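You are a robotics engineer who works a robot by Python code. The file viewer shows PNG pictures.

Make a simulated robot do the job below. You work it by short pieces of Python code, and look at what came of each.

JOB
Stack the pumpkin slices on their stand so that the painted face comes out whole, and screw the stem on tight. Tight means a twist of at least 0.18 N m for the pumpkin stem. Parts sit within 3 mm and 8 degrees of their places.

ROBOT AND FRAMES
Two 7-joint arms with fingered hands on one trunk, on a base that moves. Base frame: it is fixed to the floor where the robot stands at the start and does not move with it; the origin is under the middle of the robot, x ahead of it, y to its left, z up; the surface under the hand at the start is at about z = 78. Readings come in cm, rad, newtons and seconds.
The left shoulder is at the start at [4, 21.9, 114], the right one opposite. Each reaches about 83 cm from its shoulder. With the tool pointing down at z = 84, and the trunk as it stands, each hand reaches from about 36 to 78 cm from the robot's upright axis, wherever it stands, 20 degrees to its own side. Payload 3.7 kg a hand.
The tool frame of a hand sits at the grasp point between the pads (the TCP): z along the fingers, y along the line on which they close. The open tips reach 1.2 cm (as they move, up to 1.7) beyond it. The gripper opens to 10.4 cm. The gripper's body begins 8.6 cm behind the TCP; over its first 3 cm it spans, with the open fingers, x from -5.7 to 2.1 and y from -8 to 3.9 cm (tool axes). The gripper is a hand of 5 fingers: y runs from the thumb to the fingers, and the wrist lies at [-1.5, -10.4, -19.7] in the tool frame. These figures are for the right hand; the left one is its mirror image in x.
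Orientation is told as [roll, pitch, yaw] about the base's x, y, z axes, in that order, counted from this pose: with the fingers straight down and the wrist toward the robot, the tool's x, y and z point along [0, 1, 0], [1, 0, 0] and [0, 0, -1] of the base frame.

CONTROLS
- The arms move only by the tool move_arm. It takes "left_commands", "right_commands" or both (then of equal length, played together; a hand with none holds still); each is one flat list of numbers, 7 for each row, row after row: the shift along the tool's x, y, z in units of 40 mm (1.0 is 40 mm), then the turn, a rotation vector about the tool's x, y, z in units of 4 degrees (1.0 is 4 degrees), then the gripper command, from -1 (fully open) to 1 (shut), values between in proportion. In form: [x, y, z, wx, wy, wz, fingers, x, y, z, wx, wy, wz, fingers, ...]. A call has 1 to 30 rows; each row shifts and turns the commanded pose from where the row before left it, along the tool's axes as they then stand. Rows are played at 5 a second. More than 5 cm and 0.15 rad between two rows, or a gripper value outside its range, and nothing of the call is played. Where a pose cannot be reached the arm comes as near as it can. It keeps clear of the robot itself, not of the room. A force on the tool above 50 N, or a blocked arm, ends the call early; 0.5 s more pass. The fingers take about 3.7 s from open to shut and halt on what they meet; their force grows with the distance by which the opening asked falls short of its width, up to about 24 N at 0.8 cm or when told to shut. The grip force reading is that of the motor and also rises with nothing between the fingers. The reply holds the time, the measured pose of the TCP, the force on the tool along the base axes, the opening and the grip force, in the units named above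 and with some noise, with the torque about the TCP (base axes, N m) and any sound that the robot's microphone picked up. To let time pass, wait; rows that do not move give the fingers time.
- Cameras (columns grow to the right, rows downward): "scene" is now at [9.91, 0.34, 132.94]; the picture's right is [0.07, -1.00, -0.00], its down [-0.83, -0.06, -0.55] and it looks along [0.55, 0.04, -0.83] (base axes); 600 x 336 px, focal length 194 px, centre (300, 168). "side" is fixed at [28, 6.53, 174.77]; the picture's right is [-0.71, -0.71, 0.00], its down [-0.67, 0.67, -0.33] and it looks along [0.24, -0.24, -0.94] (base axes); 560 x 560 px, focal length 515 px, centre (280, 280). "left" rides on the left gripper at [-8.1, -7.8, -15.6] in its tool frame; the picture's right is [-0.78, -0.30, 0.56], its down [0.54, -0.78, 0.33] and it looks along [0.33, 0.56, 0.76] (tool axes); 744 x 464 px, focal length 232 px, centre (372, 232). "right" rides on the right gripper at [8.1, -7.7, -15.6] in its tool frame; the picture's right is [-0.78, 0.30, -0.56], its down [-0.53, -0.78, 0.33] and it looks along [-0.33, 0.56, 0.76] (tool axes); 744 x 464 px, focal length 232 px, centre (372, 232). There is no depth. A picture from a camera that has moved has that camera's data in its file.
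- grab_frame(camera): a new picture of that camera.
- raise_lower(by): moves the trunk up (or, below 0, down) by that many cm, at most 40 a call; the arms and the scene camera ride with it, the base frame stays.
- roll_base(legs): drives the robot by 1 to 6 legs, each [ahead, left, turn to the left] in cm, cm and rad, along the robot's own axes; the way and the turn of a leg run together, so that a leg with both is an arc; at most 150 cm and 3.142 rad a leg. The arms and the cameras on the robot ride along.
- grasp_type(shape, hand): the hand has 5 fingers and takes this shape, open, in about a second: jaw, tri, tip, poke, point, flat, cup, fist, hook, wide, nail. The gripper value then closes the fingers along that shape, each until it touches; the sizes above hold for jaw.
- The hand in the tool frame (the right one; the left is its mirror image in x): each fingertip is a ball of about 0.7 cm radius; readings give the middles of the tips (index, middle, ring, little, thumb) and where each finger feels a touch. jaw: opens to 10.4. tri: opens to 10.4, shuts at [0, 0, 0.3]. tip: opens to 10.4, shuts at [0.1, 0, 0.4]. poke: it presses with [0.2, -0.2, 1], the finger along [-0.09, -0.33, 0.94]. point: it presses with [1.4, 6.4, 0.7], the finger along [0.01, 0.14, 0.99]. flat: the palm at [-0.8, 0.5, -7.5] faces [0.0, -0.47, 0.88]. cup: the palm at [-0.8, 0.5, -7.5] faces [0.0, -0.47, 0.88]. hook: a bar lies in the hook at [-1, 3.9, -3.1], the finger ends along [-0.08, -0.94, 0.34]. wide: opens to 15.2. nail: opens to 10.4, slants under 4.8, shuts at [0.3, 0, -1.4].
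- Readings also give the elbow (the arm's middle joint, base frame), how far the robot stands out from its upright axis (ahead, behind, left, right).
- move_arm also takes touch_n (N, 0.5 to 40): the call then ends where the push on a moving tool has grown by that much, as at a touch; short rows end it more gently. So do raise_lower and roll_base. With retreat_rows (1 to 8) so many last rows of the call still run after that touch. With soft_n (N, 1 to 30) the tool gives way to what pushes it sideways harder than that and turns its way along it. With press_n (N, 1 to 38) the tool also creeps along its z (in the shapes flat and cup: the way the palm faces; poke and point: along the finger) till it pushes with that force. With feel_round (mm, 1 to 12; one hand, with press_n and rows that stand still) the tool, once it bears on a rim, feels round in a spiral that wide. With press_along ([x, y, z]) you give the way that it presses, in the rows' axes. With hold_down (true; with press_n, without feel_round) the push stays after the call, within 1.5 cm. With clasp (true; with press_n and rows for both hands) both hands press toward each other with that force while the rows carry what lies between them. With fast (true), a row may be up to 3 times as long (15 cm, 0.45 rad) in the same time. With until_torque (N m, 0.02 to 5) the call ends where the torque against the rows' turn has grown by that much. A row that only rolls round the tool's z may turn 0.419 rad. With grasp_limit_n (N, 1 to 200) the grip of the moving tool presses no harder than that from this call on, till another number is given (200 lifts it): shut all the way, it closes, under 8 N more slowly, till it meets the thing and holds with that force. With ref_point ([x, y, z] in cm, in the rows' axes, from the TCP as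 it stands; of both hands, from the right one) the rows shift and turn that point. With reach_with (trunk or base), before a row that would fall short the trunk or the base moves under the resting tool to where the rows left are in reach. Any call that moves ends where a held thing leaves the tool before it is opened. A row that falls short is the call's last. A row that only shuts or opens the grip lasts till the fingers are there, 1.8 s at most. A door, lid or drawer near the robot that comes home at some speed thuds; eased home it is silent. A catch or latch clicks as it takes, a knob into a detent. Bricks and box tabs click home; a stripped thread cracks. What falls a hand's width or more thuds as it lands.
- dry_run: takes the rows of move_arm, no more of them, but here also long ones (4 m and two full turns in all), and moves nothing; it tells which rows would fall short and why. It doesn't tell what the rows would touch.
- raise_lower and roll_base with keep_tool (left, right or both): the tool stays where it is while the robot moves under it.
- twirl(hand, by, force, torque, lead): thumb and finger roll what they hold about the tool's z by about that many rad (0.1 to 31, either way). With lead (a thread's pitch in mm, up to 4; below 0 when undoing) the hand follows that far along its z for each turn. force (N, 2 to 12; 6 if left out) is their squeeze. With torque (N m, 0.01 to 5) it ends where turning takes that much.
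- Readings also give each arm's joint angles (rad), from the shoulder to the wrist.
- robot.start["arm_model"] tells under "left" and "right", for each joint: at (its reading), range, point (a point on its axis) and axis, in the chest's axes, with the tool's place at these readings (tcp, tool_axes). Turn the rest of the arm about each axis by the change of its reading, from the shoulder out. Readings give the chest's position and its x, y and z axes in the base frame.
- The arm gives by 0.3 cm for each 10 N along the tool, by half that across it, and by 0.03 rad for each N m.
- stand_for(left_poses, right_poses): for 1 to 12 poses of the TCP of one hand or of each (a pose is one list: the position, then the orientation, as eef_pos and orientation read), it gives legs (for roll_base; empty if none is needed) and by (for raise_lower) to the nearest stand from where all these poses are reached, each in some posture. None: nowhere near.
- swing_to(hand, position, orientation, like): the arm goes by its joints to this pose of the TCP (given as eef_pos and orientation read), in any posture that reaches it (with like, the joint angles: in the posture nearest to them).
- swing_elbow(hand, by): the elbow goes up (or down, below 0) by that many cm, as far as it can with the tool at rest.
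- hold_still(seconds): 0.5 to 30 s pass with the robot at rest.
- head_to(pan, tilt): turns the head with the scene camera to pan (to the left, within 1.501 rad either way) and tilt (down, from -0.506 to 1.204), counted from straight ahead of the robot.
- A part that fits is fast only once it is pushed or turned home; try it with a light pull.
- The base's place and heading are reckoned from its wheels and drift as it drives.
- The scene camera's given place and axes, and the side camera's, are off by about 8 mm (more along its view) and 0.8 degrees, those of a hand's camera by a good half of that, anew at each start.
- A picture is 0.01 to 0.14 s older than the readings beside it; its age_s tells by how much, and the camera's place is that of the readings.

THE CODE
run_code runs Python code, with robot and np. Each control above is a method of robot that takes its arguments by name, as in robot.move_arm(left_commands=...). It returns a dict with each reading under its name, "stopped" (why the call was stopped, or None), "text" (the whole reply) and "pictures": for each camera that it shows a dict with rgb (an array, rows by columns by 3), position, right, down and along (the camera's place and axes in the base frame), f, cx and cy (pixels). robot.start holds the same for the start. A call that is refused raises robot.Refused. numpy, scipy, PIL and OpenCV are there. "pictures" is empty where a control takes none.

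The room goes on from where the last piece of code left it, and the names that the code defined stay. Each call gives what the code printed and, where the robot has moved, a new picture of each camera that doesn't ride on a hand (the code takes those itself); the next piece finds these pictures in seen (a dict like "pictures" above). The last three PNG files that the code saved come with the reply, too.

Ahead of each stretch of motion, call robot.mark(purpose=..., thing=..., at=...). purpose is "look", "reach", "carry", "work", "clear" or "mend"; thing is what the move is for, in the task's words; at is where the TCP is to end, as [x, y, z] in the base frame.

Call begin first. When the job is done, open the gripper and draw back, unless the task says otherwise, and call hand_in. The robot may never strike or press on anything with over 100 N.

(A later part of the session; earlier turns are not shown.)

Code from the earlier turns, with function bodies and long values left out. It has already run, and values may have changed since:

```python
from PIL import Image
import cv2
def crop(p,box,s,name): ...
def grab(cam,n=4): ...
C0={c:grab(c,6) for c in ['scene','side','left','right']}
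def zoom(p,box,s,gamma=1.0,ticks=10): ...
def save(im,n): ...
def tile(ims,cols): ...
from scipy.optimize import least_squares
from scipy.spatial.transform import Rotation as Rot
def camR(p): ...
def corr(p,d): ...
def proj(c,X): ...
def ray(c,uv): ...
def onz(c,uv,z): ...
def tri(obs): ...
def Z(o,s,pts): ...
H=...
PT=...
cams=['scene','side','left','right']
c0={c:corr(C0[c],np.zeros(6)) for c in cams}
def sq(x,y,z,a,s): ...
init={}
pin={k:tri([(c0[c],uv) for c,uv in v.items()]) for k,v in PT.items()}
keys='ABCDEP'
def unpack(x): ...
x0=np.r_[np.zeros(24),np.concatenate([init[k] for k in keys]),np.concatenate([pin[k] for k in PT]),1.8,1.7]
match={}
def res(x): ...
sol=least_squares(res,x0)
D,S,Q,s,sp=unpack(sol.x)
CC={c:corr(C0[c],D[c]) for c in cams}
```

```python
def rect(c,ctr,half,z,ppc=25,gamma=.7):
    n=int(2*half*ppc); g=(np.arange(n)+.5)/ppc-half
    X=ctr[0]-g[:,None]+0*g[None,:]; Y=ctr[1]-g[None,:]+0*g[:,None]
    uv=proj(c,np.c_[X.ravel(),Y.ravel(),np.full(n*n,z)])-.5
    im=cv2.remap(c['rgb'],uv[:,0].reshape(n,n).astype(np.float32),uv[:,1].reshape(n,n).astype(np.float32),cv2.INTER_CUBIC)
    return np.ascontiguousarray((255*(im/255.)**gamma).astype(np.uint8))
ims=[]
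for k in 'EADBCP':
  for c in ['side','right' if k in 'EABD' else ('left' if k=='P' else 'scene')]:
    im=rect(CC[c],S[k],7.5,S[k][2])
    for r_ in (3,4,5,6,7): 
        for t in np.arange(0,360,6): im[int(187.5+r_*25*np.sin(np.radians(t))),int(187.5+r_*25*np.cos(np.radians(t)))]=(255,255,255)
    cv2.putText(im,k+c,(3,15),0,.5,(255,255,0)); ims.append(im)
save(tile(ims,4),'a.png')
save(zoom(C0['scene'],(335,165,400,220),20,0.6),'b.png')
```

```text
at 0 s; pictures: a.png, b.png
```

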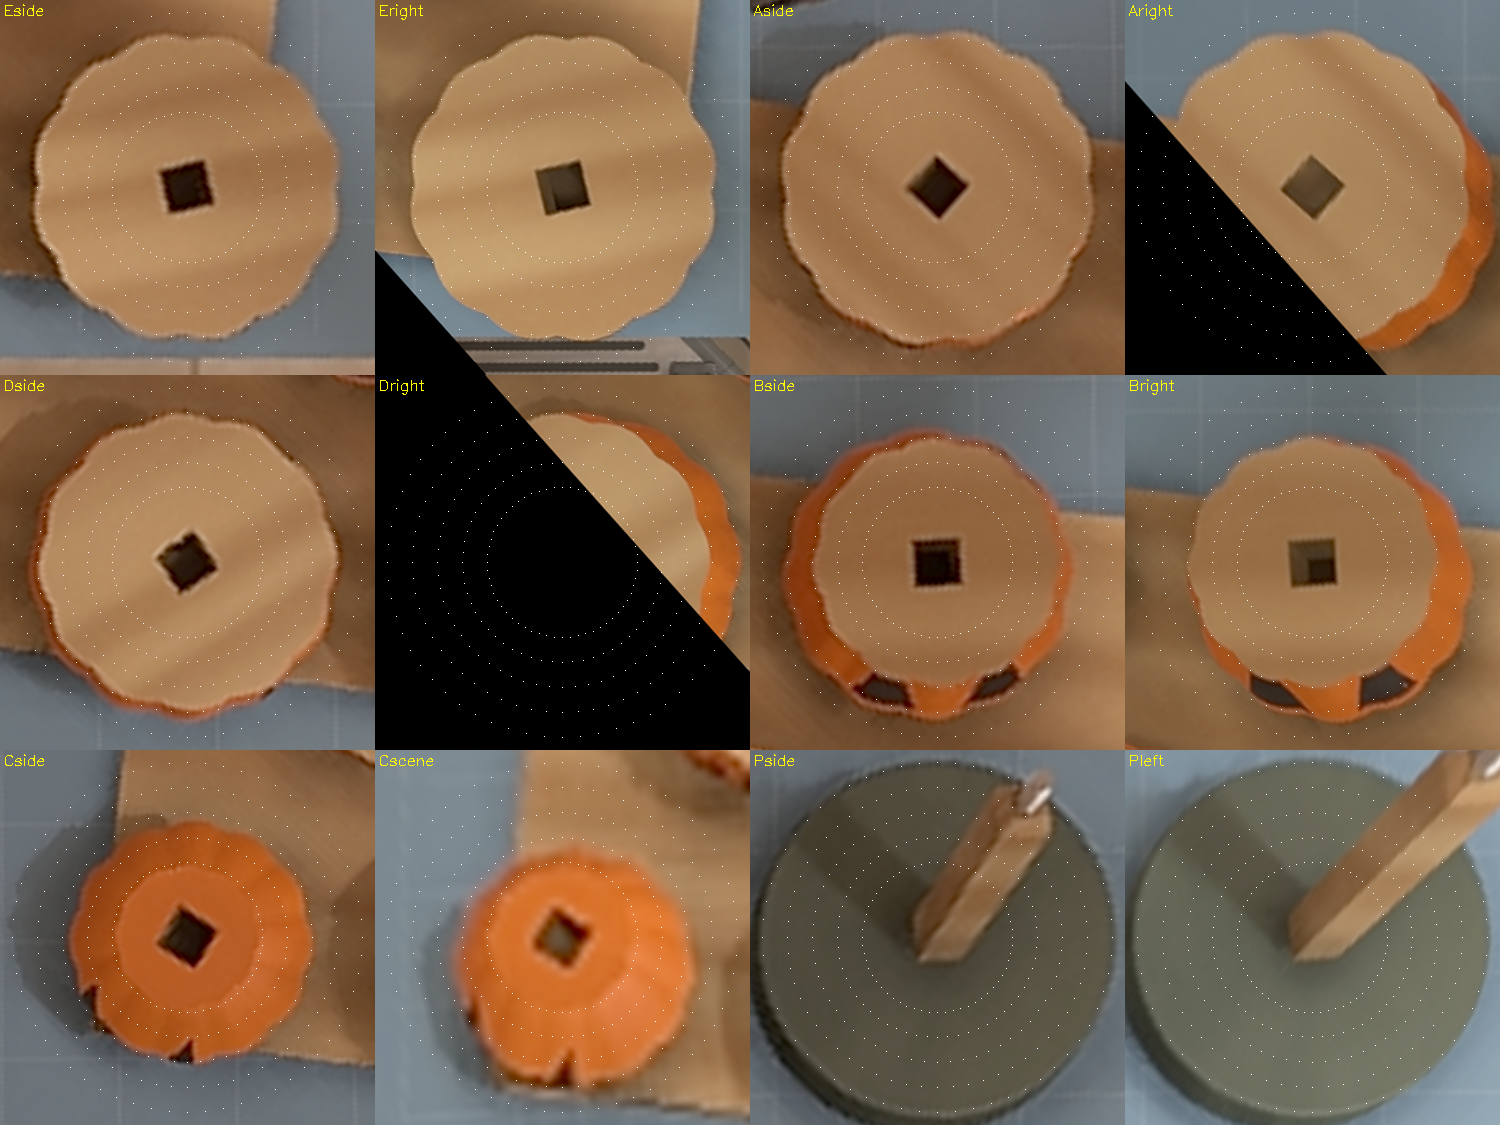

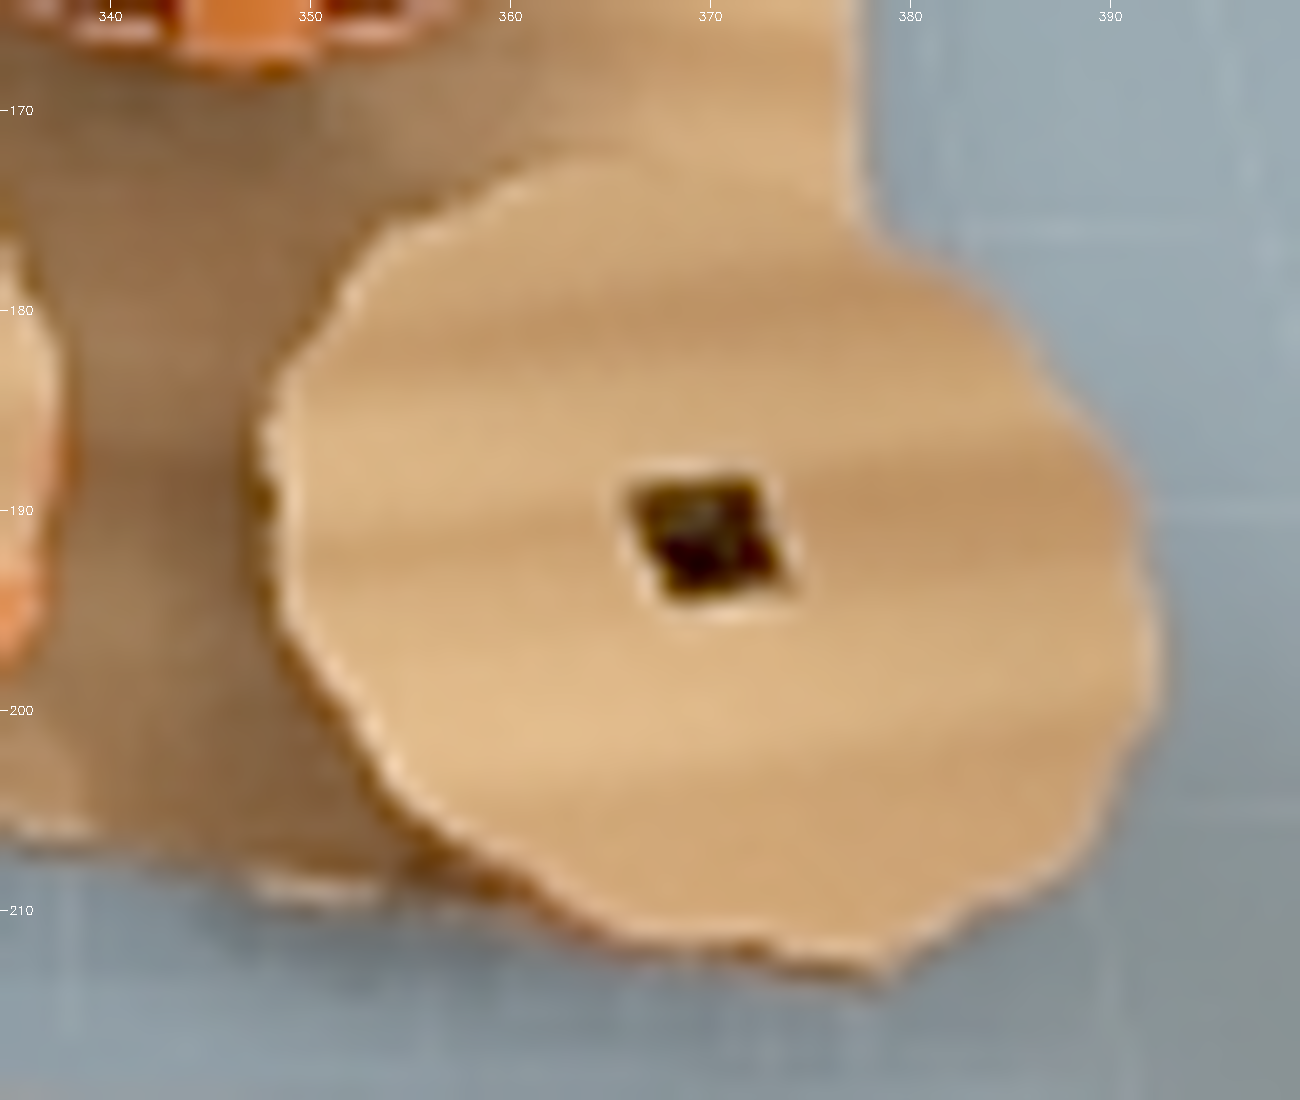

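```python
from scipy.ndimage import map_coordinates, gaussian_filter1d
def samp(c,X):
    uv=proj(c,X.reshape(-1,3))-.5
    return np.stack([map_coordinates(c['rgb'][...,i].astype(float),[uv[:,1],uv[:,0]],order=3,cval=np.nan) for i in range(3)],-1).reshape(X.shape)
def polar(c,ctr,z,r0,r1):
    th=np.radians(np.arange(0,360,.25)); rr=np.linspace(r0,r1,130)
    X=np.stack([ctr[0]+rr[:,None]*np.cos(th),ctr[1]+rr[:,None]*np.sin(th),np.full((130,len(th)),z)],-1)
    return th,rr,samp(c,X)
ims=[]
for k,c,r in [('E','right',6),('E','side',6),('A','left',6.1),('A','side',6.1),('D','side',5.9),('B','left',4.9),('B','right',4.9),('C','side',4.8)]:
    z=S[k][2]-(2 if k=='C' else 0)
    th,rr,I=polar(CC[c],S[k],z,r-.5,r+.5); I=np.nan_to_num(I)
    g=np.linalg.norm(gaussian_filter1d(gaussian_filter1d(I,4,axis=1),4,axis=0,order=1),axis=-1)
    e=rr[g.argmax(0)]
    best=[]
    for n in range(8,17):
        Am=np.c_[np.ones_like(th),np.cos(th),np.sin(th),np.cos(2*th),np.sin(2*th),np.cos(n*th),np.sin(n*th)]
        co=least_squares(lambda x:Am@x-e,np.r_[r,np.zeros(6)],loss='cauchy',f_scale=.05).x
        best.append((np.hypot(*co[5:]),n,co))
    a,n,co=max(best,key=lambda t:t[0]); ph=np.degrees(np.arctan2(co[6],co[5]))/n
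    print(k,c,n,round(a,3),co[:5],'lobe offset from hole axes',[round(((ph-np.degrees(S[k][3])-q)+180/n)%(360/n)-180/n,1) for q in (0,90,180,270)])
    im=np.ascontiguousarray(np.roll(np.clip(I,0,255).astype(np.uint8),-int(np.degrees(S[k][3])*4),1)); cv2.line(im,(720,0),(720,130),(255,255,255),1); ims.append(im)
save(np.vstack(ims),'a.png')
```

```text
E right 12 0.113 [ 6.092 -0.019 -0.022 -0.001 -0.   ] lobe offset from hole axes [np.float64(0.5), np.float64(0.5), np.float64(0.5), np.float64(0.5)]
E side 12 0.109 [ 6.084  0.019  0.03  -0.017  0.   ] lobe offset from hole axes [np.float64(0.5), np.float64(0.5), np.float64(0.5), np.float64(0.5)]
A left 12 0.114 [ 6.221 -0.003  0.028 -0.001  0.003] lobe offset from hole axes [np.float64(0.3), np.float64(0.3), np.float64(0.3), np.float64(0.3)]
A side 12 0.115 [ 6.214 -0.013 -0.011  0.005  0.016] lobe offset from hole axes [np.float64(0.1), np.float64(0.1), np.float64(0.1), np.float64(0.1)]
D side 12 0.108 [ 5.867  0.007 -0.022 -0.016  0.015] lobe offset from hole axes [np.float64(-1.7), np.float64(-1.7), np.float64(-1.7), np.float64(-1.7)]
B left 12 0.081 [ 4.98  -0.028 -0.086 -0.044 -0.002] lobe offset from hole axes [np.float64(0.5), np.float64(0.5), np.float64(0.5), np.float64(0.5)]
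B right 12 0.093 [ 4.921 -0.016 -0.016  0.012  0.001] lobe offset from hole axes [np.float64(-0.4), np.float64(-0.4), np.float64(-0.4), np.float64(-0.4)]
C side 12 0.083 [ 4.898  0.014 -0.    -0.01   0.002] lobe offset from hole axes [np.float64(2.0), np.float64(2.0), np.float64(2.0), np.float64(2.0)]
at 0 s; pictures: a.png
```

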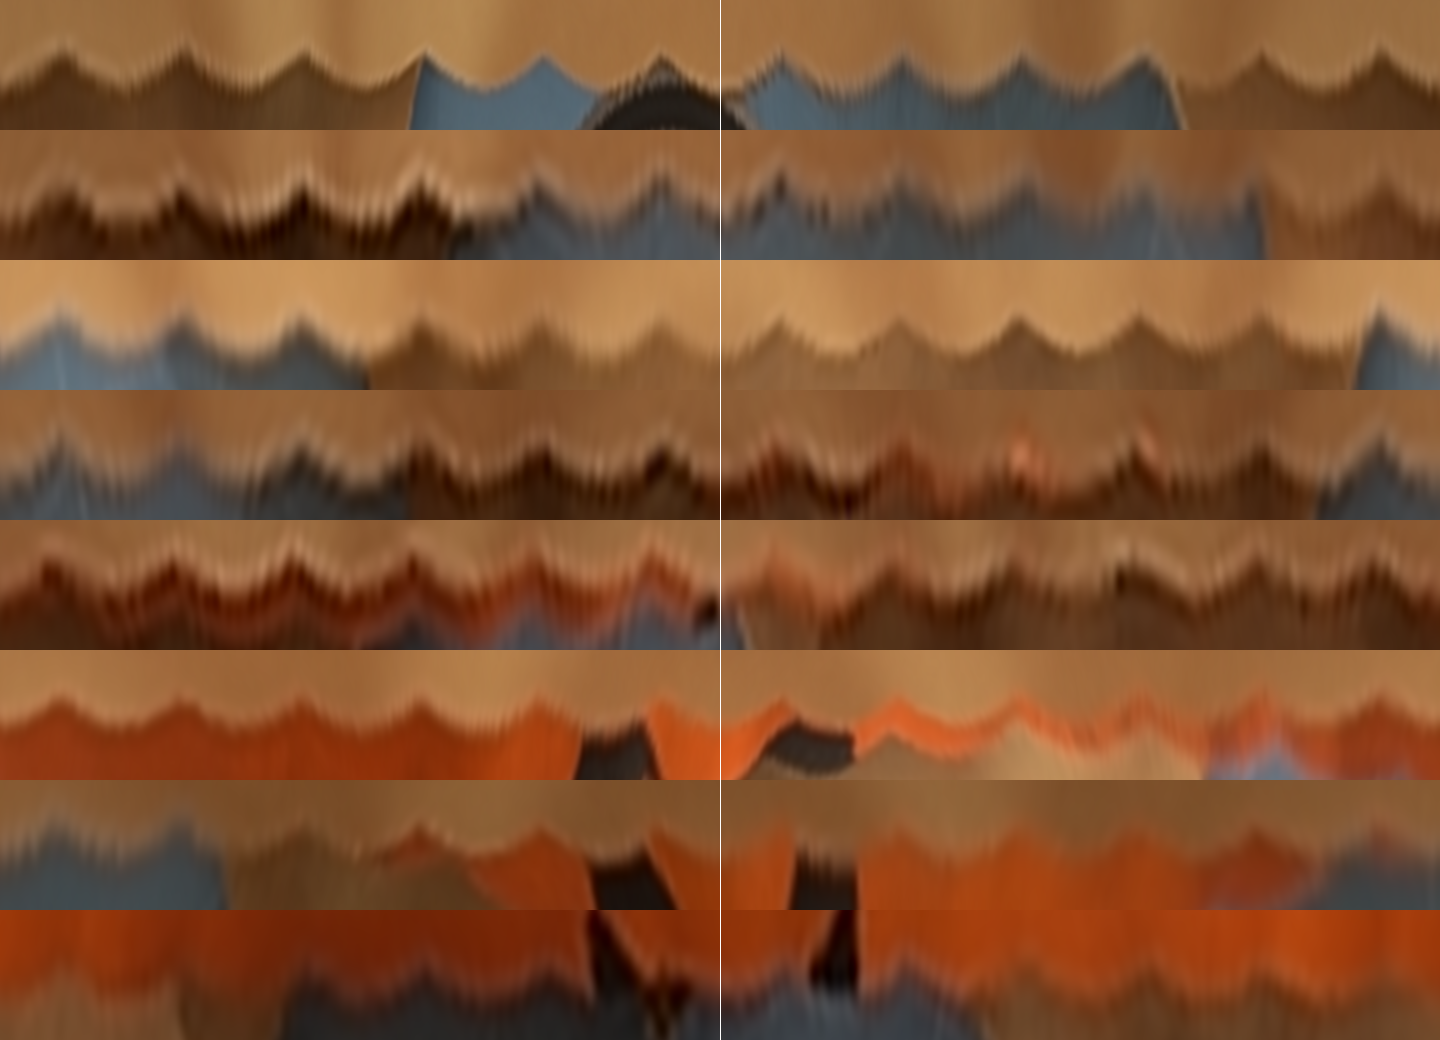

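```python
YAW=dict(E=13.3,A=-41.6,D=33.5,B=3.7,C=-31.3,P=5.5)
R0m=np.array([[0,1,0],[1,0,0],[0,0,-1.]]).T
def Rtool(rpy): return Rot.from_euler('xyz',rpy).as_matrix()@R0m
def Ry(deg): return Rtool([0,0,np.radians(deg)])
AM=robot.start['arm_model']
def fk(h,q):
    m=AM[h]; R=np.eye(3); t=np.zeros(3); pts=[]
    for i in range(7):
        a=np.array(m['axis'][i]); p=np.array(m['point'][i]); pts.append(R@p+t)
        Ri=cv2.Rodrigues(a/np.linalg.norm(a)*(q[i]-m['at'][i]))[0]; t=R@(p-Ri@p)+t; R=R@Ri
    return R@np.array(m['tcp'])+t,R@np.array(m['tool_axes']).T,np.array(pts)
print('table edge',onz(CC['side'],[[207,545],[435,303],[234,128],[10,312]],78))
for g in (0,15,30,45,60):
  for k in 'EADBC':
    yp=g-(YAW['P']-YAW[k])
    poses=[[*S[k][:2],82.5,0,0,np.radians(yp)],[*S[k][:2],90,0,0,np.radians(yp)],[*S['P'][:2],94,0,0,np.radians(g)],[*S['P'][:2],80.7+2*'EADBC'.index(k),0,0,np.radians(g)]]
    r=robot.stand_for(right_poses=[[float(x) for x in p] for p in poses]); print(g,k,round(yp),r['text'])
```

```text
table edge [[ 27.694  23.074  78.   ]
 [ 28.088 -36.959  78.   ]
 [ 85.428 -36.536  78.   ]
 [ 84.563  23.239  78.   ]]
0 E 8 legs: [[7.5, -22.5, 0.0], [0.0, 0.0, 0.262]]
by: 0.0
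0 A -47 legs: [[15.0, -7.5, 0.0]]
by: 0.0
0 D 28 legs: [[7.5, -15.0, 0.0], [0.0, 0.0, 0.262]]
by: 0.0
0 B -2 legs: [[15.0, -7.5, 0.0]]
by: 0.0
0 C -37 legs: [[7.5, 0.0, 0.0], [0.0, 0.0, 0.262]]
by: 0.0
15 E 23 legs: [[7.5, -30.0, 0.0], [0.0, 0.0, 0.524]]
by: 0.0
15 A -32 legs: [[15.0, -7.5, 0.0]]
by: 0.0
15 D 43 legs: [[15.0, -15.0, 0.0]]
by: 0.0
15 B 13 legs: [[15.0, -7.5, 0.0]]
by: 0.0
15 C -22 legs: [[7.5, 0.0, 0.0], [0.0, 0.0, 0.262]]
by: 0.0
30 E 38 legs: [[7.5, -30.0, 0.0], [0.0, 0.0, 0.524]]
by: 0.0
30 A -17 legs: [[15.0, -7.5, 0.0]]
by: 0.0
30 D 58 legs: [[15.0, -15.0, 0.0]]
by: 0.0
30 B 28 legs: [[15.0, -7.5, 0.0]]
by: 0.0
30 C -7 legs: [[7.5, -7.5, 0.0], [0.0, 0.0, 0.262]]
by: 0.0
45 E 53 legs: [[15.0, -30.0, 0.0], [0.0, 0.0, 0.262]]
by: 0.0
45 A -2 legs: [[15.0, -7.5, 0.0]]
by: 0.0
45 D 73 legs: [[15.0, -7.5, 0.0]]
by: 0.0
45 B 43 legs: [[15.0, -7.5, 0.0]]
by: 0.0
45 C 8 legs: [[15.0, -7.5, 0.0], [0.0, 0.0, 0.262]]
by: 0.0
60 E 68 legs: [[15.0, -30.0, 0.0], [0.0, 0.0, 0.262]]
by: 0.0
60 A 13 legs: [[22.5, -15.0, 0.0]]
by: 0.0
60 D 88 legs: [[22.5, -15.0, 0.0]]
by: 0.0
60 B 58 legs: [[22.5, -15.0, 0.0]]
by: 0.0
60 C 23 legs: [[15.0, -7.5, 0.0], [0.0, 0.0, 0.262]]
by: 0.0
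at 0 s; pictures: scene, side
```

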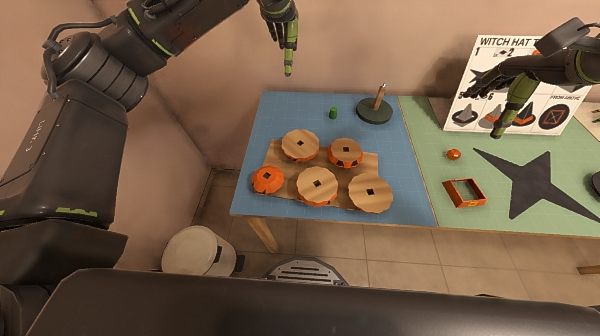

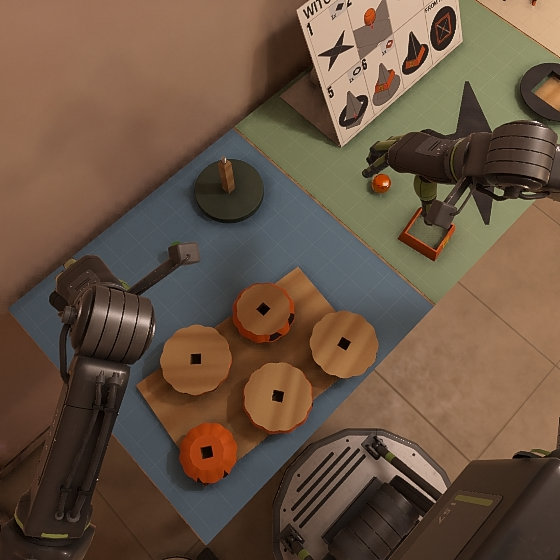

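```python
import time
def fkJ(h,q):
    m=AM[h]; R=np.eye(3); t=np.zeros(3); pts=np.zeros((7,3)); ax=np.zeros((7,3))
    for i in range(7):
        a=AX[h][i]; p=PO[h][i]; pts[i]=R@p+t; ax[i]=R@a
        Ri=cv2.Rodrigues(a*(q[i]-m['at'][i]))[0]; t=R@(p-Ri@p)+t; R=R@Ri
    P_=R@TC[h]+t
    return P_,R@TA[h],pts,np.r_[np.cross(ax,P_-pts).T/20,ax.T]
AX={h:np.array(AM[h]['axis'])/np.linalg.norm(AM[h]['axis'],axis=1)[:,None] for h in AM}
PO={h:np.array(AM[h]['point']) for h in AM}; TC={h:np.array(AM[h]['tcp']) for h in AM}; TA={h:np.array(AM[h]['tool_axes']).T for h in AM}; RG={h:np.array(AM[h]['range']) for h in AM}
def ik(h,p,R,q0,it=40):
    q=np.array(q0,float); lo,hi=RG[h].T
    for n in range(it):
        P_,R_,pts,J=fkJ(h,q); e=np.r_[(p-P_)/20,cv2.Rodrigues(R@R_.T)[0].ravel()]
        Jp=J.T@np.linalg.inv(J@J.T+1e-3*np.eye(6))
        g=np.exp(-(q-lo)/.2)-np.exp(-(hi-q)/.2)
        dq=Jp@e+(np.eye(7)-Jp@J)@g*(.3 if n<it-5 else 0)
        q=np.clip(q+dq/max(1,np.abs(dq).max()/.4),lo,hi)
    return q,np.linalg.norm(e),np.minimum(q-lo,hi-q),pts
def tochest(st,p,R):
    Rz=Rot.from_euler('z',st[2]).as_matrix(); return Rz.T@(np.array(p)-[st[0]+.2,st[1]-.1,113.7+st[3]]),Rz.T@R
qr=robot.start['right_joint angles']
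t0=time.time()
for st in [(8,-8,0,0),(8,-10,.26,0),(6,-15,.4,0),(10,-15,.26,0)]:
    print('stand',st)
    for k,z in [('E',82.5),('E',90),('A',82.5),('D',82.5),('B',82.5),('C',82.5),('P',80.7),('P',94)]:
        out=[]
        for y in (-30,-15,0,15,30,45,60,75):
            q,e,m,pts=ik('right',*tochest(st,[*S[k][:2],z],Ry(y)),qr)
            out.append('%4d:%s'%(y,'  --   ' if e>.01 else '%.2f j%d'%(m.min(),m.argmin()+1)))
        print(k,int(z),' '.join(out))
print(time.time()-t0)
```

```text
stand (8, -8, 0, 0)
E 82  -30:0.05 j4  -15:  --       0:  --      15:  --      30:  --      45:  --      60:  --      75:0.06 j4
E 90  -30:  --     -15:  --       0:  --      15:  --      30:  --      45:  --      60:  --      75:  --   
A 82  -30:0.15 j2  -15:0.24 j2    0:0.34 j2   15:0.43 j2   30:0.42 j5   45:0.49 j5   60:0.45 j7   75:0.05 j7
D 82  -30:0.12 j2  -15:0.19 j2    0:0.27 j2   15:0.27 j4   30:0.23 j4   45:0.22 j4   60:0.25 j4   75:0.31 j4
B 82  -30:0.41 j6  -15:0.45 j6    0:0.38 j5   15:0.30 j5   30:0.33 j5   45:0.45 j4   60:0.34 j7   75:  --   
C 82  -30:  --     -15:  --       0:  --      15:0.07 j2   30:0.15 j2   45:0.24 j2   60:0.32 j2   75:0.35 j2
P 80  -30:0.53 j5  -15:0.50 j5    0:0.55 j5   15:0.34 j7   30:  --      45:  --      60:  --      75:  --   
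P 94  -30:0.58 j6  -15:0.61 j5    0:0.61 j7   15:0.30 j7   30:  --      45:  --      60:  --      75:  --   
stand (8, -10, 0.26, 0)
E 82  -30:  --     -15:  --       0:  --      15:  --      30:  --      45:  --      60:  --      75:  --   
E 90  -30:  --     -15:  --       0:  --      15:  --      30:  --      45:  --      60:  --      75:  --   
A 82  -30:0.34 j2  -15:0.42 j6    0:0.49 j6   15:0.45 j5   30:0.38 j5   45:0.39 j5   60:0.55 j5   75:0.33 j7
D 82  -30:0.22 j2  -15:0.26 j2    0:0.27 j4   15:0.20 j4   30:0.14 j4   45:0.12 j4   60:0.13 j4   75:0.17 j4
B 82  -30:0.38 j6  -15:0.33 j4    0:0.27 j4   15:0.23 j4   30:0.23 j4   45:0.27 j4   60:0.33 j4   75:0.19 j7
C 82  -30:  --     -15:0.03 j2    0:0.11 j2   15:0.20 j2   30:0.29 j2   45:0.39 j5   60:0.38 j5   75:0.50 j5
P 80  -30:0.45 j5  -15:0.41 j5    0:0.44 j5   15:0.50 j7   30:0.16 j7   45:  --      60:  --      75:  --   
P 94  -30:0.45 j6  -15:0.55 j6    0:0.61 j5   15:0.43 j7   30:0.11 j7   45:  --      60:  --      75:  --   
stand (6, -15, 0.4, 0)
E 82  -30:0.06 j4  -15:  --       0:  --      15:  --      30:  --      45:  --      60:  --      75:  --   
E 90  -30:  --     -15:  --       0:  --      15:  --      30:  --      45:  --      60:  --      75:  --   
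A 82  -30:0.36 j6  -15:0.41 j6    0:0.48 j6   15:0.48 j5   30:0.40 j5   45:0.40 j5   60:0.54 j5   75:0.35 j7
D 82  -30:0.26 j2  -15:0.30 j2    0:0.38 j2   15:0.30 j4   30:0.24 j4   45:0.21 j4   60:0.21 j4   75:0.24 j4
B 82  -30:0.38 j6  -15:0.38 j6    0:0.33 j4   15:0.29 j5   30:0.25 j5   45:0.30 j4   60:0.35 j4   75:0.23 j7
C 82  -30:  --     -15:0.06 j2    0:0.14 j2   15:0.23 j2   30:0.32 j2   45:0.42 j2   60:0.41 j5   75:0.52 j5
P 80  -30:0.46 j5  -15:0.41 j5    0:0.42 j5   15:0.55 j5   30:0.26 j7   45:  --      60:  --      75:  --   
P 94  -30:0.42 j6  -15:0.51 j6    0:0.58 j5   15:0.51 j7   30:0.20 j7   45:  --      60:  --      75:  --   
stand (10, -15, 0.26, 0)
E 82  -30:0.10 j4  -15:0.01 j4    0:  --      15:  --      30:  --      45:  --      60:  --      75:  --   
E 90  -30:0.01 j4  -15:  --       0:  --      15:  --      30:  --      45:  --      60:  --      75:  --   
A 82  -30:0.19 j2  -15:0.28 j2    0:0.37 j2   15:0.47 j2   30:0.42 j5   45:0.41 j5   60:0.52 j5   75:0.39 j7
D 82  -30:0.10 j2  -15:0.14 j2    0:0.20 j2   15:0.29 j2   30:0.27 j4   45:0.23 j4   60:0.23 j4   75:0.26 j4
B 82  -30:0.39 j6  -15:0.40 j6    0:0.34 j4   15:0.29 j4   30:0.25 j5   45:0.29 j4   60:0.34 j4   75:0.32 j7
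C 82  -30:  --     -15:  --       0:  --      15:0.05 j2   30:0.14 j2   45:0.23 j2   60:0.32 j2   75:0.38 j2
P 80  -30:0.48 j5  -15:0.41 j5    0:0.40 j5   15:0.51 j5   30:0.33 j7   45:  --      60:  --      75:  --   
P 94  -30:0.42 j6  -15:0.50 j6    0:0.58 j5   15:0.57 j7   30:0.26 j7   45:  --      60:  --      75:  --   
2.2256791591644287
at 0 s; pictures: none, as the robot has not moved
```

```python
def marg(st,p,y):
    q,e,m,pts=ik('right',*tochest(st,p,Ry(y)),qr,30); return -e if e>.01 else m.min()
for y in (-45,-30,-15,0,15,30): print('E here',y,[round(marg((0,0,0,0),[*S['E'][:2],z],y),2) for z in (82.5,88,94)])
out=[]
for x in (5,8,11):
  for y in (-8,-13,-18):
    for hd in (.3,.45,.6):
      st=(x,y,hd,0); row=[]
      pm={g:min(marg(st,[*S['P'][:2],82],g),marg(st,[*S['P'][:2],94],g)) for g in (-25,-10,5,20,35)}
      for k in 'ADC':
        b=max((min(pm[g],*[marg(st,[*S[k][:2],z],g-(YAW['P']-YAW[k])) for z in (82,88)]),g) for g in ((-25,-10,5) if k=='D' else (5,20,35))); row.append((round(b[0],2),b[1]))
      out.append((min(r[0] for r in row),st,row))
for o in sorted(out,reverse=True): print(float(o[0]),o[1],[(float(a),b) for a,b in o[2]])
```

```text
E here -45 [np.float64(0.17), np.float64(0.1), np.float64(0.07)]
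E here -30 [np.float64(0.09), np.float64(0.02), np.float64(0.0)]
E here -15 [np.float64(0.05), np.float64(-0.06), np.float64(-0.11)]
E here 0 [np.float64(0.03), np.float64(-0.1), np.float64(-0.15)]
E here 15 [np.float64(0.04), np.float64(-0.07), np.float64(-0.12)]
E here 30 [np.float64(0.09), np.float64(0.02), np.float64(-0.02)]
0.21 (8, -18, 0.6, 0) [(0.32, 20), (0.28, -25), (0.21, 35)]
0.19 (5, -18, 0.6, 0) [(0.32, 20), (0.3, -25), (0.19, 20)]
0.16 (5, -13, 0.45, 0) [(0.33, 20), (0.22, -25), (0.16, 20)]
0.15 (11, -18, 0.6, 0) [(0.33, 20), (0.26, -25), (0.15, 35)]
0.14 (5, -8, 0.3, 0) [(0.32, 5), (0.14, -25), (0.14, 20)]
0.12 (11, -13, 0.45, 0) [(0.34, 20), (0.18, -25), (0.12, 35)]
0.12 (5, -13, 0.6, 0) [(0.33, 20), (0.12, -25), (0.29, 20)]
0.11 (5, -18, 0.45, 0) [(0.32, 20), (0.35, -25), (0.11, 35)]
0.1 (11, -13, 0.6, 0) [(0.34, 20), (0.1, -25), (0.21, 35)]
0.1 (8, -13, 0.6, 0) [(0.33, 20), (0.1, -25), (0.23, 20)]
0.1 (8, -13, 0.45, 0) [(0.33, 20), (0.19, -25), (0.1, 20)]
0.09 (8, -8, 0.3, 0) [(0.32, 5), (0.1, -25), (0.09, 20)]
0.08 (8, -18, 0.45, 0) [(0.31, 20), (0.33, -25), (0.08, 35)]
0.05 (8, -13, 0.3, 0) [(0.32, 20), (0.28, -25), (0.05, 35)]
0.05 (5, -8, 0.45, 0) [(0.33, 5), (0.05, -25), (0.24, 20)]
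0.04 (11, -8, 0.3, 0) [(0.34, 20), (0.08, -25), (0.04, 20)]
0.03 (5, -13, 0.3, 0) [(0.3, 20), (0.31, -25), (0.03, 20)]
0.02 (11, -18, 0.45, 0) [(0.31, 20), (0.27, -10), (0.02, 35)]
0.02 (8, -8, 0.45, 0) [(0.33, 5), (0.02, -25), (0.2, 20)]
0.01 (11, -13, 0.3, 0) [(0.29, 20), (0.24, -25), (0.01, 35)]
0.0 (11, -8, 0.45, 0) [(0.35, 20), (0.0, -25), (0.14, 20)]
-0.06 (5, -18, 0.3, 0) [(0.21, 20), (0.41, -10), (-0.06, 35)]
-0.09 (5, -8, 0.6, 0) [(0.32, 5), (-0.09, -25), (0.33, 5)]
-0.13 (8, -8, 0.6, 0) [(0.33, 5), (-0.13, -25), (0.31, 20)]
-0.14 (11, -8, 0.6, 0) [(0.34, 5), (-0.14, -25), (0.24, 20)]
-0.17 (8, -18, 0.3, 0) [(0.19, 20), (0.36, -10), (-0.17, 35)]
-0.29 (11, -18, 0.3, 0) [(0.23, 35), (0.27, 5), (-0.29, 35)]
at 0 s; pictures: none, as the robot has not moved
```

```python
out=[]
for x in (4,8):
  for y in (-16,-21,-26):
    for hd in (.5,.65,.8):
     for dz in (4,8):
      st=(x,y,hd,dz); row=[]
      pm={g:min(marg(st,[*S['P'][:2],81],g),marg(st,[*S['P'][:2],94],g)) for g in (-40,-25,-10,5,20,35,50)}
      for k in 'EADBC':
        b=max((min(pm[g],*[marg(st,[*S[k][:2],z],g-(YAW['P']-YAW[k])) for z in (82,88)]),g) for g in ((-40,-25,-10) if k in 'DEB' else (20,35,50))); row.append((round(b[0],2),b[1]))
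      out.append((min(r[0] for r in row),st,row))
for o in sorted(out,reverse=True)[:20]: print(float(o[0]),o[1],[(float(a),b) for a,b in o[2]])
save(np.vstack([zoom(C0['scene'],(0,0,600,336),2,0.6,0)]),'a.png')
save(np.vstack([zoom(C0['side'],(0,0,560,560),2,0.6,0)]),'b.png')
```

```text
0.25 (4, -26, 0.8, 8) [(0.25, -40), (0.35, 35), (0.33, -25), (0.28, -25), (0.28, 35)]
0.22 (8, -26, 0.8, 8) [(0.24, -40), (0.33, 35), (0.31, -25), (0.29, -25), (0.22, 35)]
0.18 (8, -26, 0.8, 4) [(0.18, -40), (0.33, 35), (0.29, -10), (0.28, -25), (0.24, 35)]
0.18 (4, -21, 0.65, 8) [(0.18, -40), (0.31, 20), (0.33, -25), (0.29, -40), (0.21, 35)]
0.18 (4, -26, 0.8, 4) [(0.18, -40), (0.33, 35), (0.33, -25), (0.28, -25), (0.31, 35)]
0.17 (8, -21, 0.65, 8) [(0.17, -40), (0.34, 35), (0.3, -25), (0.29, -25), (0.19, 35)]
0.12 (4, -16, 0.5, 8) [(0.12, -40), (0.33, 20), (0.33, -25), (0.31, -10), (0.15, 20)]
0.11 (4, -21, 0.65, 4) [(0.11, -40), (0.31, 20), (0.33, -25), (0.3, -40), (0.19, 35)]
0.11 (4, -26, 0.65, 4) [(0.28, -40), (0.29, 20), (0.34, -25), (0.32, -10), (0.11, 35)]
0.1 (8, -21, 0.65, 4) [(0.1, -40), (0.32, 35), (0.32, -25), (0.3, -25), (0.2, 35)]
0.1 (4, -21, 0.5, 4) [(0.21, -40), (0.31, 20), (0.35, -10), (0.33, -10), (0.1, 35)]
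0.09 (8, -16, 0.5, 8) [(0.09, -40), (0.32, 20), (0.3, -25), (0.3, -40), (0.16, 35)]
0.09 (8, -21, 0.8, 8) [(0.09, -40), (0.32, 35), (0.29, -25), (0.26, -40), (0.32, 35)]
0.09 (4, -21, 0.8, 8) [(0.09, -40), (0.3, 20), (0.3, -25), (0.26, -40), (0.3, 20)]
0.08 (4, -21, 0.5, 8) [(0.27, -40), (0.32, 20), (0.35, -25), (0.33, -10), (0.08, 35)]
0.08 (4, -26, 0.65, 8) [(0.3, -40), (0.31, 20), (0.34, -25), (0.32, -10), (0.08, 35)]
0.06 (8, -26, 0.65, 4) [(0.26, -40), (0.33, 35), (0.32, -25), (0.32, -25), (0.06, 35)]
0.05 (8, -21, 0.5, 4) [(0.18, -40), (0.3, 20), (0.31, -25), (0.32, -25), (0.05, 35)]
0.05 (4, -16, 0.5, 4) [(0.05, -40), (0.33, 20), (0.33, -25), (0.3, -40), (0.15, 20)]
0.04 (8, -26, 0.65, 8) [(0.29, -40), (0.35, 35), (0.32, -25), (0.31, -25), (0.04, 50)]
at 0 s; pictures: a.png, b.png
```

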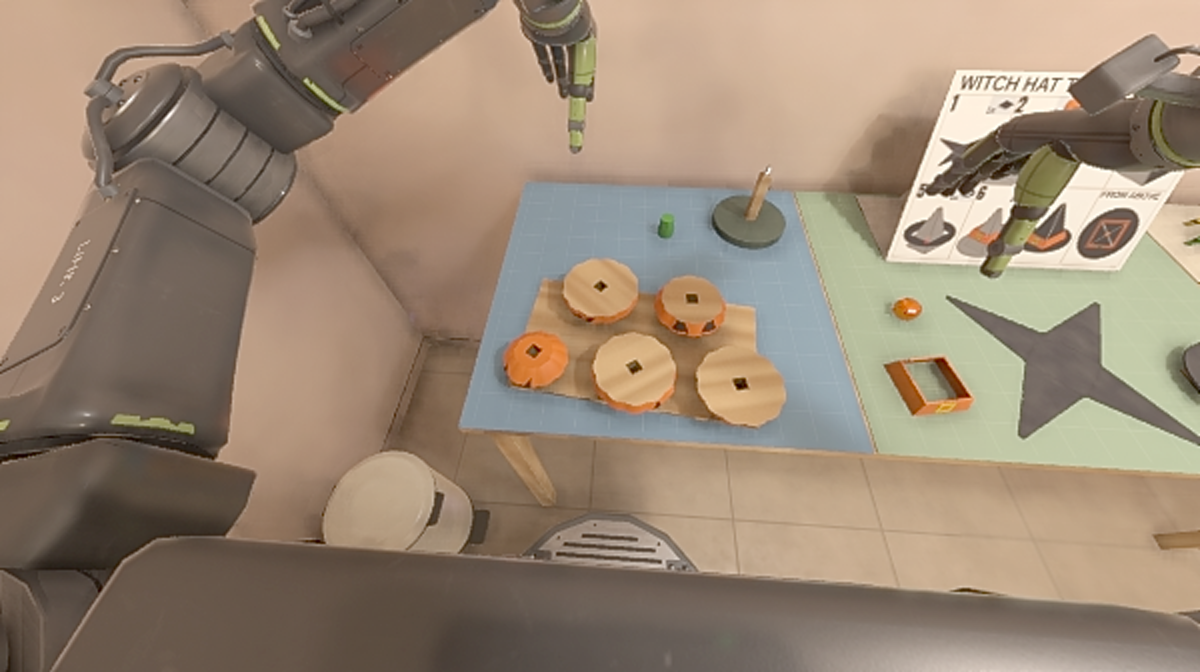

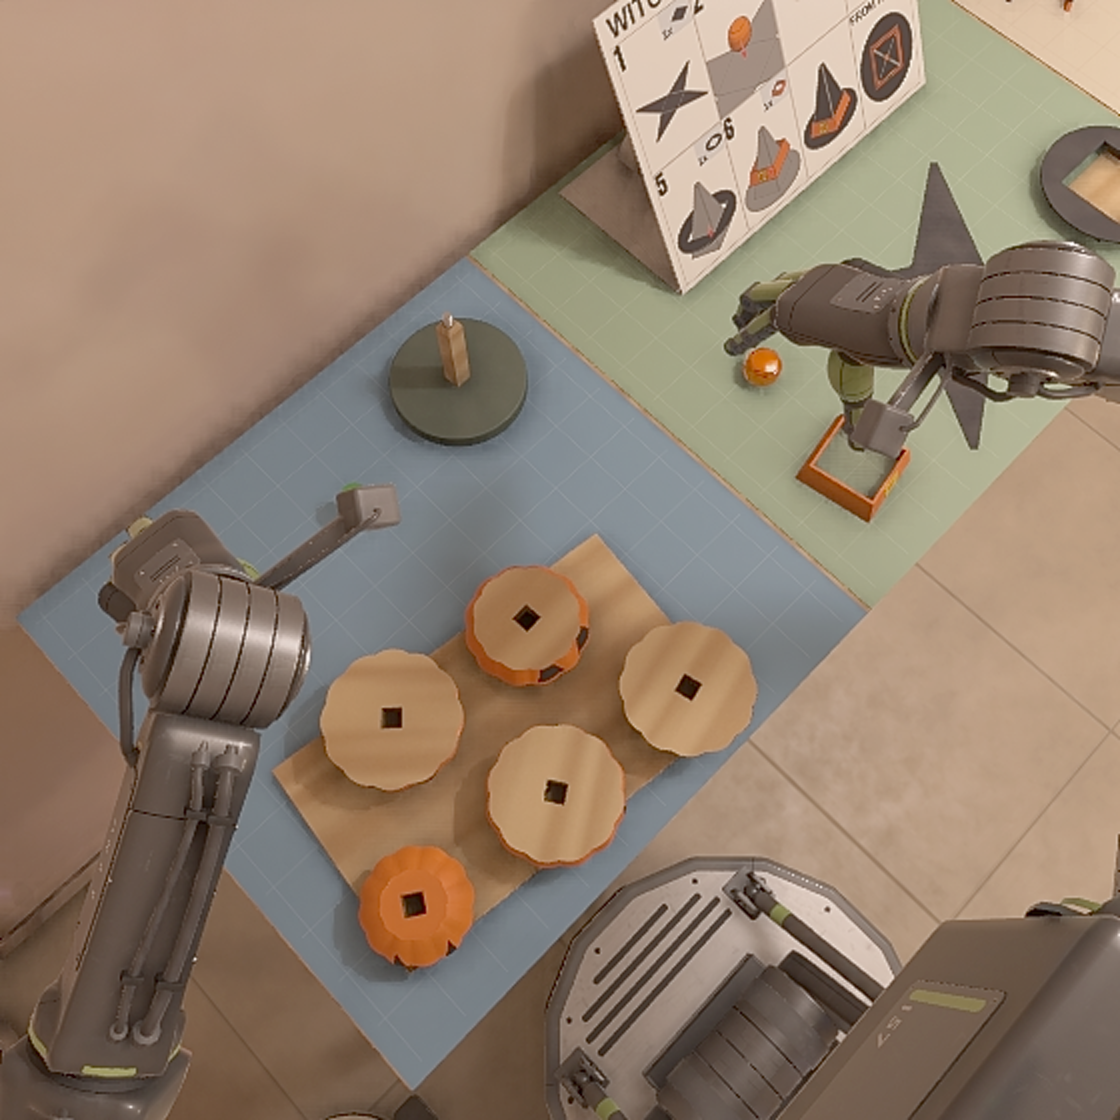

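```python
from scipy.spatial.transform import Slerp
ST=robot.start
def pose(r=None,h='right'):
    r=r or ST; return np.array(r[h+'_eef_pos'],float),Rtool(r[h+'_orientation'])
def torows(p,R,seq):
    rows=[]
    for (p1,R1,g) in seq:
        rows+=[*(R.T@(np.array(p1)-p)/4),*(Rot.from_matrix(R.T@R1).as_rotvec()/np.radians(4)),g]; p,R=np.array(p1,float),R1
    return [float(v) for v in rows]
def asif(st,p,y):
    Rz=Rot.from_euler('z',st[2]).as_matrix(); return Rz.T@(np.array(p,float)-[st[0],st[1],st[3]]),Rz.T@Ry(y),-1
Pxy=S['P'][:2]
for st in [(6,-14,.52,5),(6,-16,.58,5)]:
  print('STAND',st)
  for k,g in dict(E=-39.5,A=20.5,D=-9.5,B=-9.5,C=20.5).items():
    yp=g-(YAW['P']-YAW[k]); sp_=(0,0,0,st[3]) if k=='E' else st
    seq=([] if k=='E' else [asif(st,[*Pxy,95],0)])+[asif(sp_,[*S[k][:2],88],yp),asif(sp_,[*S[k][:2],81.5],yp),asif(sp_,[*S[k][:2],88],yp),asif(st,[*Pxy,94],g),asif(st,[*Pxy,80.5+2*'EADBC'.index(k)],g)]
    r=robot.dry_run(right_commands=torows(*pose(),seq)); print(k,r['text'],[round(float(marg(s_,p_,y_)),2) for s_,p_,y_ in [(sp_,[*S[k][:2],81.5],yp),(sp_,[*S[k][:2],88],yp),(st,[*Pxy,94],g),(st,[*Pxy,80.5+2*'EADBC'.index(k)],g)]])
```

```text
STAND (6, -14, 0.52, 5)
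E every row is in reach
right fingertips at the last pose, as now bent (base frame): [[56.3, -48.3, 75.3], [54.7, -49.0, 75.2], [53.1, -49.6, 75.6], [51.7, -50.0, 77.5], [51.6, -37.6, 75.4]] [0.22, 0.09, 0.34, 0.38]
A every row is in reach
right fingertips at the last pose, as now bent (base frame): [[59.5, -43.5, 77.3], [59.3, -45.2, 77.2], [59.0, -46.8, 77.6], [58.6, -48.3, 79.5], [47.8, -42.2, 77.4]] [0.33, 0.33, 0.43, 0.5]
D every row is in reach
right fingertips at the last pose, as now bent (base frame): [[58.5, -46.3, 79.3], [57.5, -47.7, 79.2], [56.5, -49.0, 79.6], [55.3, -50.1, 81.5], [49.1, -39.4, 79.4]] [0.29, 0.17, 0.46, 0.35]
B every row is in reach
right fingertips at the last pose, as now bent (base frame): [[58.5, -46.3, 81.3], [57.5, -47.7, 81.2], [56.5, -49.0, 81.6], [55.3, -50.1, 83.5], [49.1, -39.4, 81.4]] [0.32, 0.26, 0.46, 0.37]
C every row is in reach
right fingertips at the last pose, as now bent (base frame): [[59.5, -43.5, 83.3], [59.3, -45.2, 83.2], [59.0, -46.8, 83.6], [58.6, -48.3, 85.5], [47.8, -42.2, 83.4]] [0.19, 0.18, 0.43, 0.46]
STAND (6, -16, 0.58, 5)
E every row is in reach
right fingertips at the last pose, as now bent (base frame): [[54.4, -50.0, 75.3], [52.8, -50.6, 75.2], [51.1, -51.1, 75.6], [49.6, -51.3, 77.5], [50.3, -39.0, 75.4]] [0.22, 0.09, 0.31, 0.38]
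A every row is in reach
right fingertips at the last pose, as now bent (base frame): [[57.8, -45.3, 77.3], [57.6, -47.0, 77.2], [57.2, -48.6, 77.6], [56.7, -50.0, 79.5], [46.3, -43.3, 77.4]] [0.32, 0.33, 0.49, 0.57]
D every row is in reach
right fingertips at the last pose, as now bent (base frame): [[56.7, -48.1, 79.3], [55.6, -49.4, 79.2], [54.5, -50.6, 79.6], [53.3, -51.6, 81.5], [47.7, -40.6, 79.4]] [0.32, 0.2, 0.46, 0.34]
B every row is in reach
right fingertips at the last pose, as now bent (base frame): [[56.7, -48.1, 81.3], [55.6, -49.4, 81.2], [54.5, -50.6, 81.6], [53.3, -51.6, 83.5], [47.7, -40.6, 81.4]] [0.3, 0.27, 0.46, 0.36]
C every row is in reach
right fingertips at the last pose, as now bent (base frame): [[57.8, -45.3, 83.3], [57.6, -47.0, 83.2], [57.2, -48.6, 83.6], [56.7, -50.0, 85.5], [46.3, -43.3, 83.4]] [0.2, 0.2, 0.49, 0.53]
at 0 s; pictures: scene, side
```

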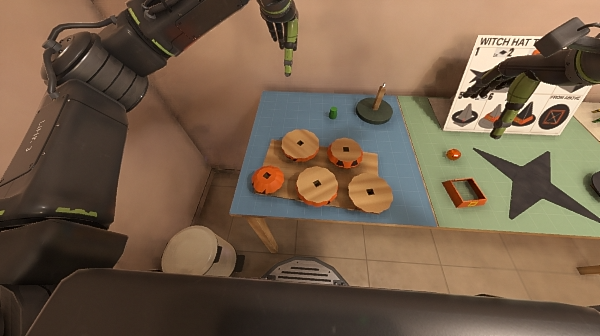

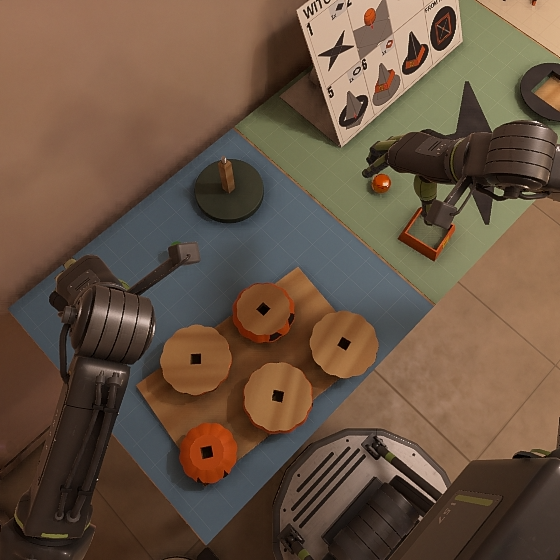

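```python
GRIP=-1.0
LOG=[]
def upd(r,show=True):
    global ST; ST=r; LOG.append(r)
    if show:
        print('t',r['t'],'stopped',r['stopped'],'pos',r['right_eef_pos'],'rpy',np.degrees(r['right_orientation']).round(2),'F',r['right_contact_force'],'T',r['right_torque'],'gap',r['right_finger_gap'],'grip',r['right_grasp_force'])
        print('  q',r['right_joint angles'],'tips',r['right_fingertips'])
        ex=[l for l in r['text'].split('\n') if l.split(':')[0] not in robot.start]; 
        if ex: print('  ',ex)
    return r
def path(wps,v=3.5,w=.12,g=None,blend=3,start=None):
    # wps: list of (pos,R); corners rounded by a moving mean, eased ends
    p0,R0_=start or pose(); Ps=[p0]+[np.array(p,float) for p,_ in wps]; Rs=Rot.from_matrix([R0_]+[R for _,R in wps])
    T=[0]
    for i in range(len(wps)): T.append(T[-1]+max(np.linalg.norm(Ps[i+1]-Ps[i])/v,(Rs[i].inv()*Rs[i+1]).magnitude()/w,1e-3))
    n=int(np.ceil(T[-1])); T=np.array(T)*n/T[-1]; T[-1]=n; sl=Slerp(T,Rs); seq=[]; N=n+blend-1
    for i in range(1,N+1):
        ts=np.clip(i-np.arange(blend),0,n)
        p=np.mean([[np.interp(t,T,[q[j] for q in Ps]) for j in range(3)] for t in ts],0)
        seq.append((p,sl(ts).mean().as_matrix(),GRIP if g is None else g))
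    return seq
def go(wps,v=3.5,w=.12,g=None,blend=3,show=True,**kw):
    global GRIP
    seq=path(wps,v,w,g,blend); assert len(seq)<=30,len(seq)
    r=robot.move_arm(right_commands=torows(*pose(),seq),**kw)
    if g is not None: GRIP=g
    return upd(r,show)
def L(p): return [round(float(x),2) for x in p]
VIEWS={}
def snap(name,cams_=('right','side','scene'),n=4):
    VIEWS[name]={c:grab(c,n) for c in cams_}; VIEWS[name]['st']=ST; return VIEWS[name]
VIEWS['0']=dict(C0,st=robot.start)
yE=-31.7
gE=np.r_[S['E'][:2],82]+Ry(yE)@[0.3,0,0]
robot.mark(purpose='reach',thing='bottom pumpkin slice',at=L(gE))
upd(robot.raise_lower(by=5))
upd(robot.grasp_type(shape='wide',hand='right'))
r=go([([*gE[:2],92],Ry(yE)),([*gE[:2],87],Ry(yE))])
print(r['text'])
V=snap('E0',cams)
save(zoom(V['right'],(0,0,744,464),2,.8,50),'a.png')
```

```text
t 1.2 stopped None pos [42.86, -33.76, 110.5] rpy [0.11 0.17 0.  ] F [0.8, -0.1, 0.4] T [-0.02, 0.01, -0.03] gap 10.38 grip 0.0
  q [1.049, 1.293, -0.539, 2.128, -1.852, 1.604, -2.461] tips [[0.6, 5.8, 0.31], [-1.15, 5.9, 0.41], [-2.78, 5.89, -0.02], [-4.27, 5.67, -1.92], [0.0, -5.93, 0.19]]
t 2.1 stopped None pos [42.89, -33.89, 110.64] rpy [0.11 0.17 0.  ] F [-0.8, -0.4, -0.2] T [0.0, 0.02, 0.02] gap 14.8 grip 0.1
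  q [1.052, 1.292, -0.539, 2.126, -1.85, 1.607, -2.463] tips [[0.66, 8.16, -1.33], [-1.1, 8.07, -1.08], [-2.75, 8.0, -1.4], [-4.38, 7.25, -3.17], [0.0, -8.29, -1.35]]
t 5.8 stopped None pos [34.66, -16.91, 87.0] rpy [ -0.06  -0.11 -31.74] F [-0.9, -0.4, -0.1] T [0.01, -0.01, -0.03] gap 15.12 grip 0.1
  q [1.213, 0.735, -1.747, 2.409, -2.573, 1.908, -0.944] tips [[0.65, 8.35, -1.37], [-1.15, 8.28, -1.34], [-2.83, 8.37, -1.71], [-4.62, 7.81, -3.77], [-0.07, -8.29, -1.52]]
   ["right joints allow a turn about the tool's z of: [4.538, -1.571]"]
t: 5.8
left_eef_pos: [58.63, 6.8, 112.11]
left_orientation: [0.002, 0.003, 0.001]
left_contact_force: [-0.1, -0.9, 0.3]
left_torque: [0.0, -0.01, 0.01]
left_finger_gap: 10.38
left_grasp_force: 0.1
left_shape: jaw
left_fingertips: [[-0.59, 5.82, 0.37], [1.08, 5.87, 0.37], [2.77, 5.96, -0.02], [4.29, 5.69, -1.91], [-0.01, -5.82, 0.24]]
left_joint angles: [1.637, 0.382, -1.237, 1.48, 1.03, -1.606, 0.998]
left_elbow: [34.48, 32.03, 121.51]
right_eef_pos: [34.66, -16.91, 87.0]
right_orientation: [-0.001, -0.002, -0.554]
right_contact_force: [-0.9, -0.4, -0.1]
right_torque: [0.01, -0.01, -0.03]
right_finger_gap: 15.12
right_grasp_force: 0.1
right_shape: wide
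right_fingertips: [[0.65, 8.35, -1.37], [-1.15, 8.28, -1.34], [-2.83, 8.37, -1.71], [-4.62, 7.81, -3.77], [-0.07, -8.29, -1.52]]
right_joint angles: [1.213, 0.735, -1.747, 2.409, -2.573, 1.908, -0.944]
right_elbow: [27.11, -41.78, 109.99]
right joints allow a turn about the tool's z of: [4.538, -1.571]
trunk travel left (down, up): [-42.7, 4.4]
robot x, y, heading: [-0.02, 0.13, -0.003]
stands out: [66.2, 32.5, 39.3, 48.5]
chest position: [0.28, -0.15, 118.88]
chest axes: [[1.0, 0.0, -0.0025], [0.0, 1.0, 0.0005], [0.0025, -0.0005, 1.0]]
head pan, tilt: [0.068, 0.983]
at 6 s; pictures: scene, side, a.png
```

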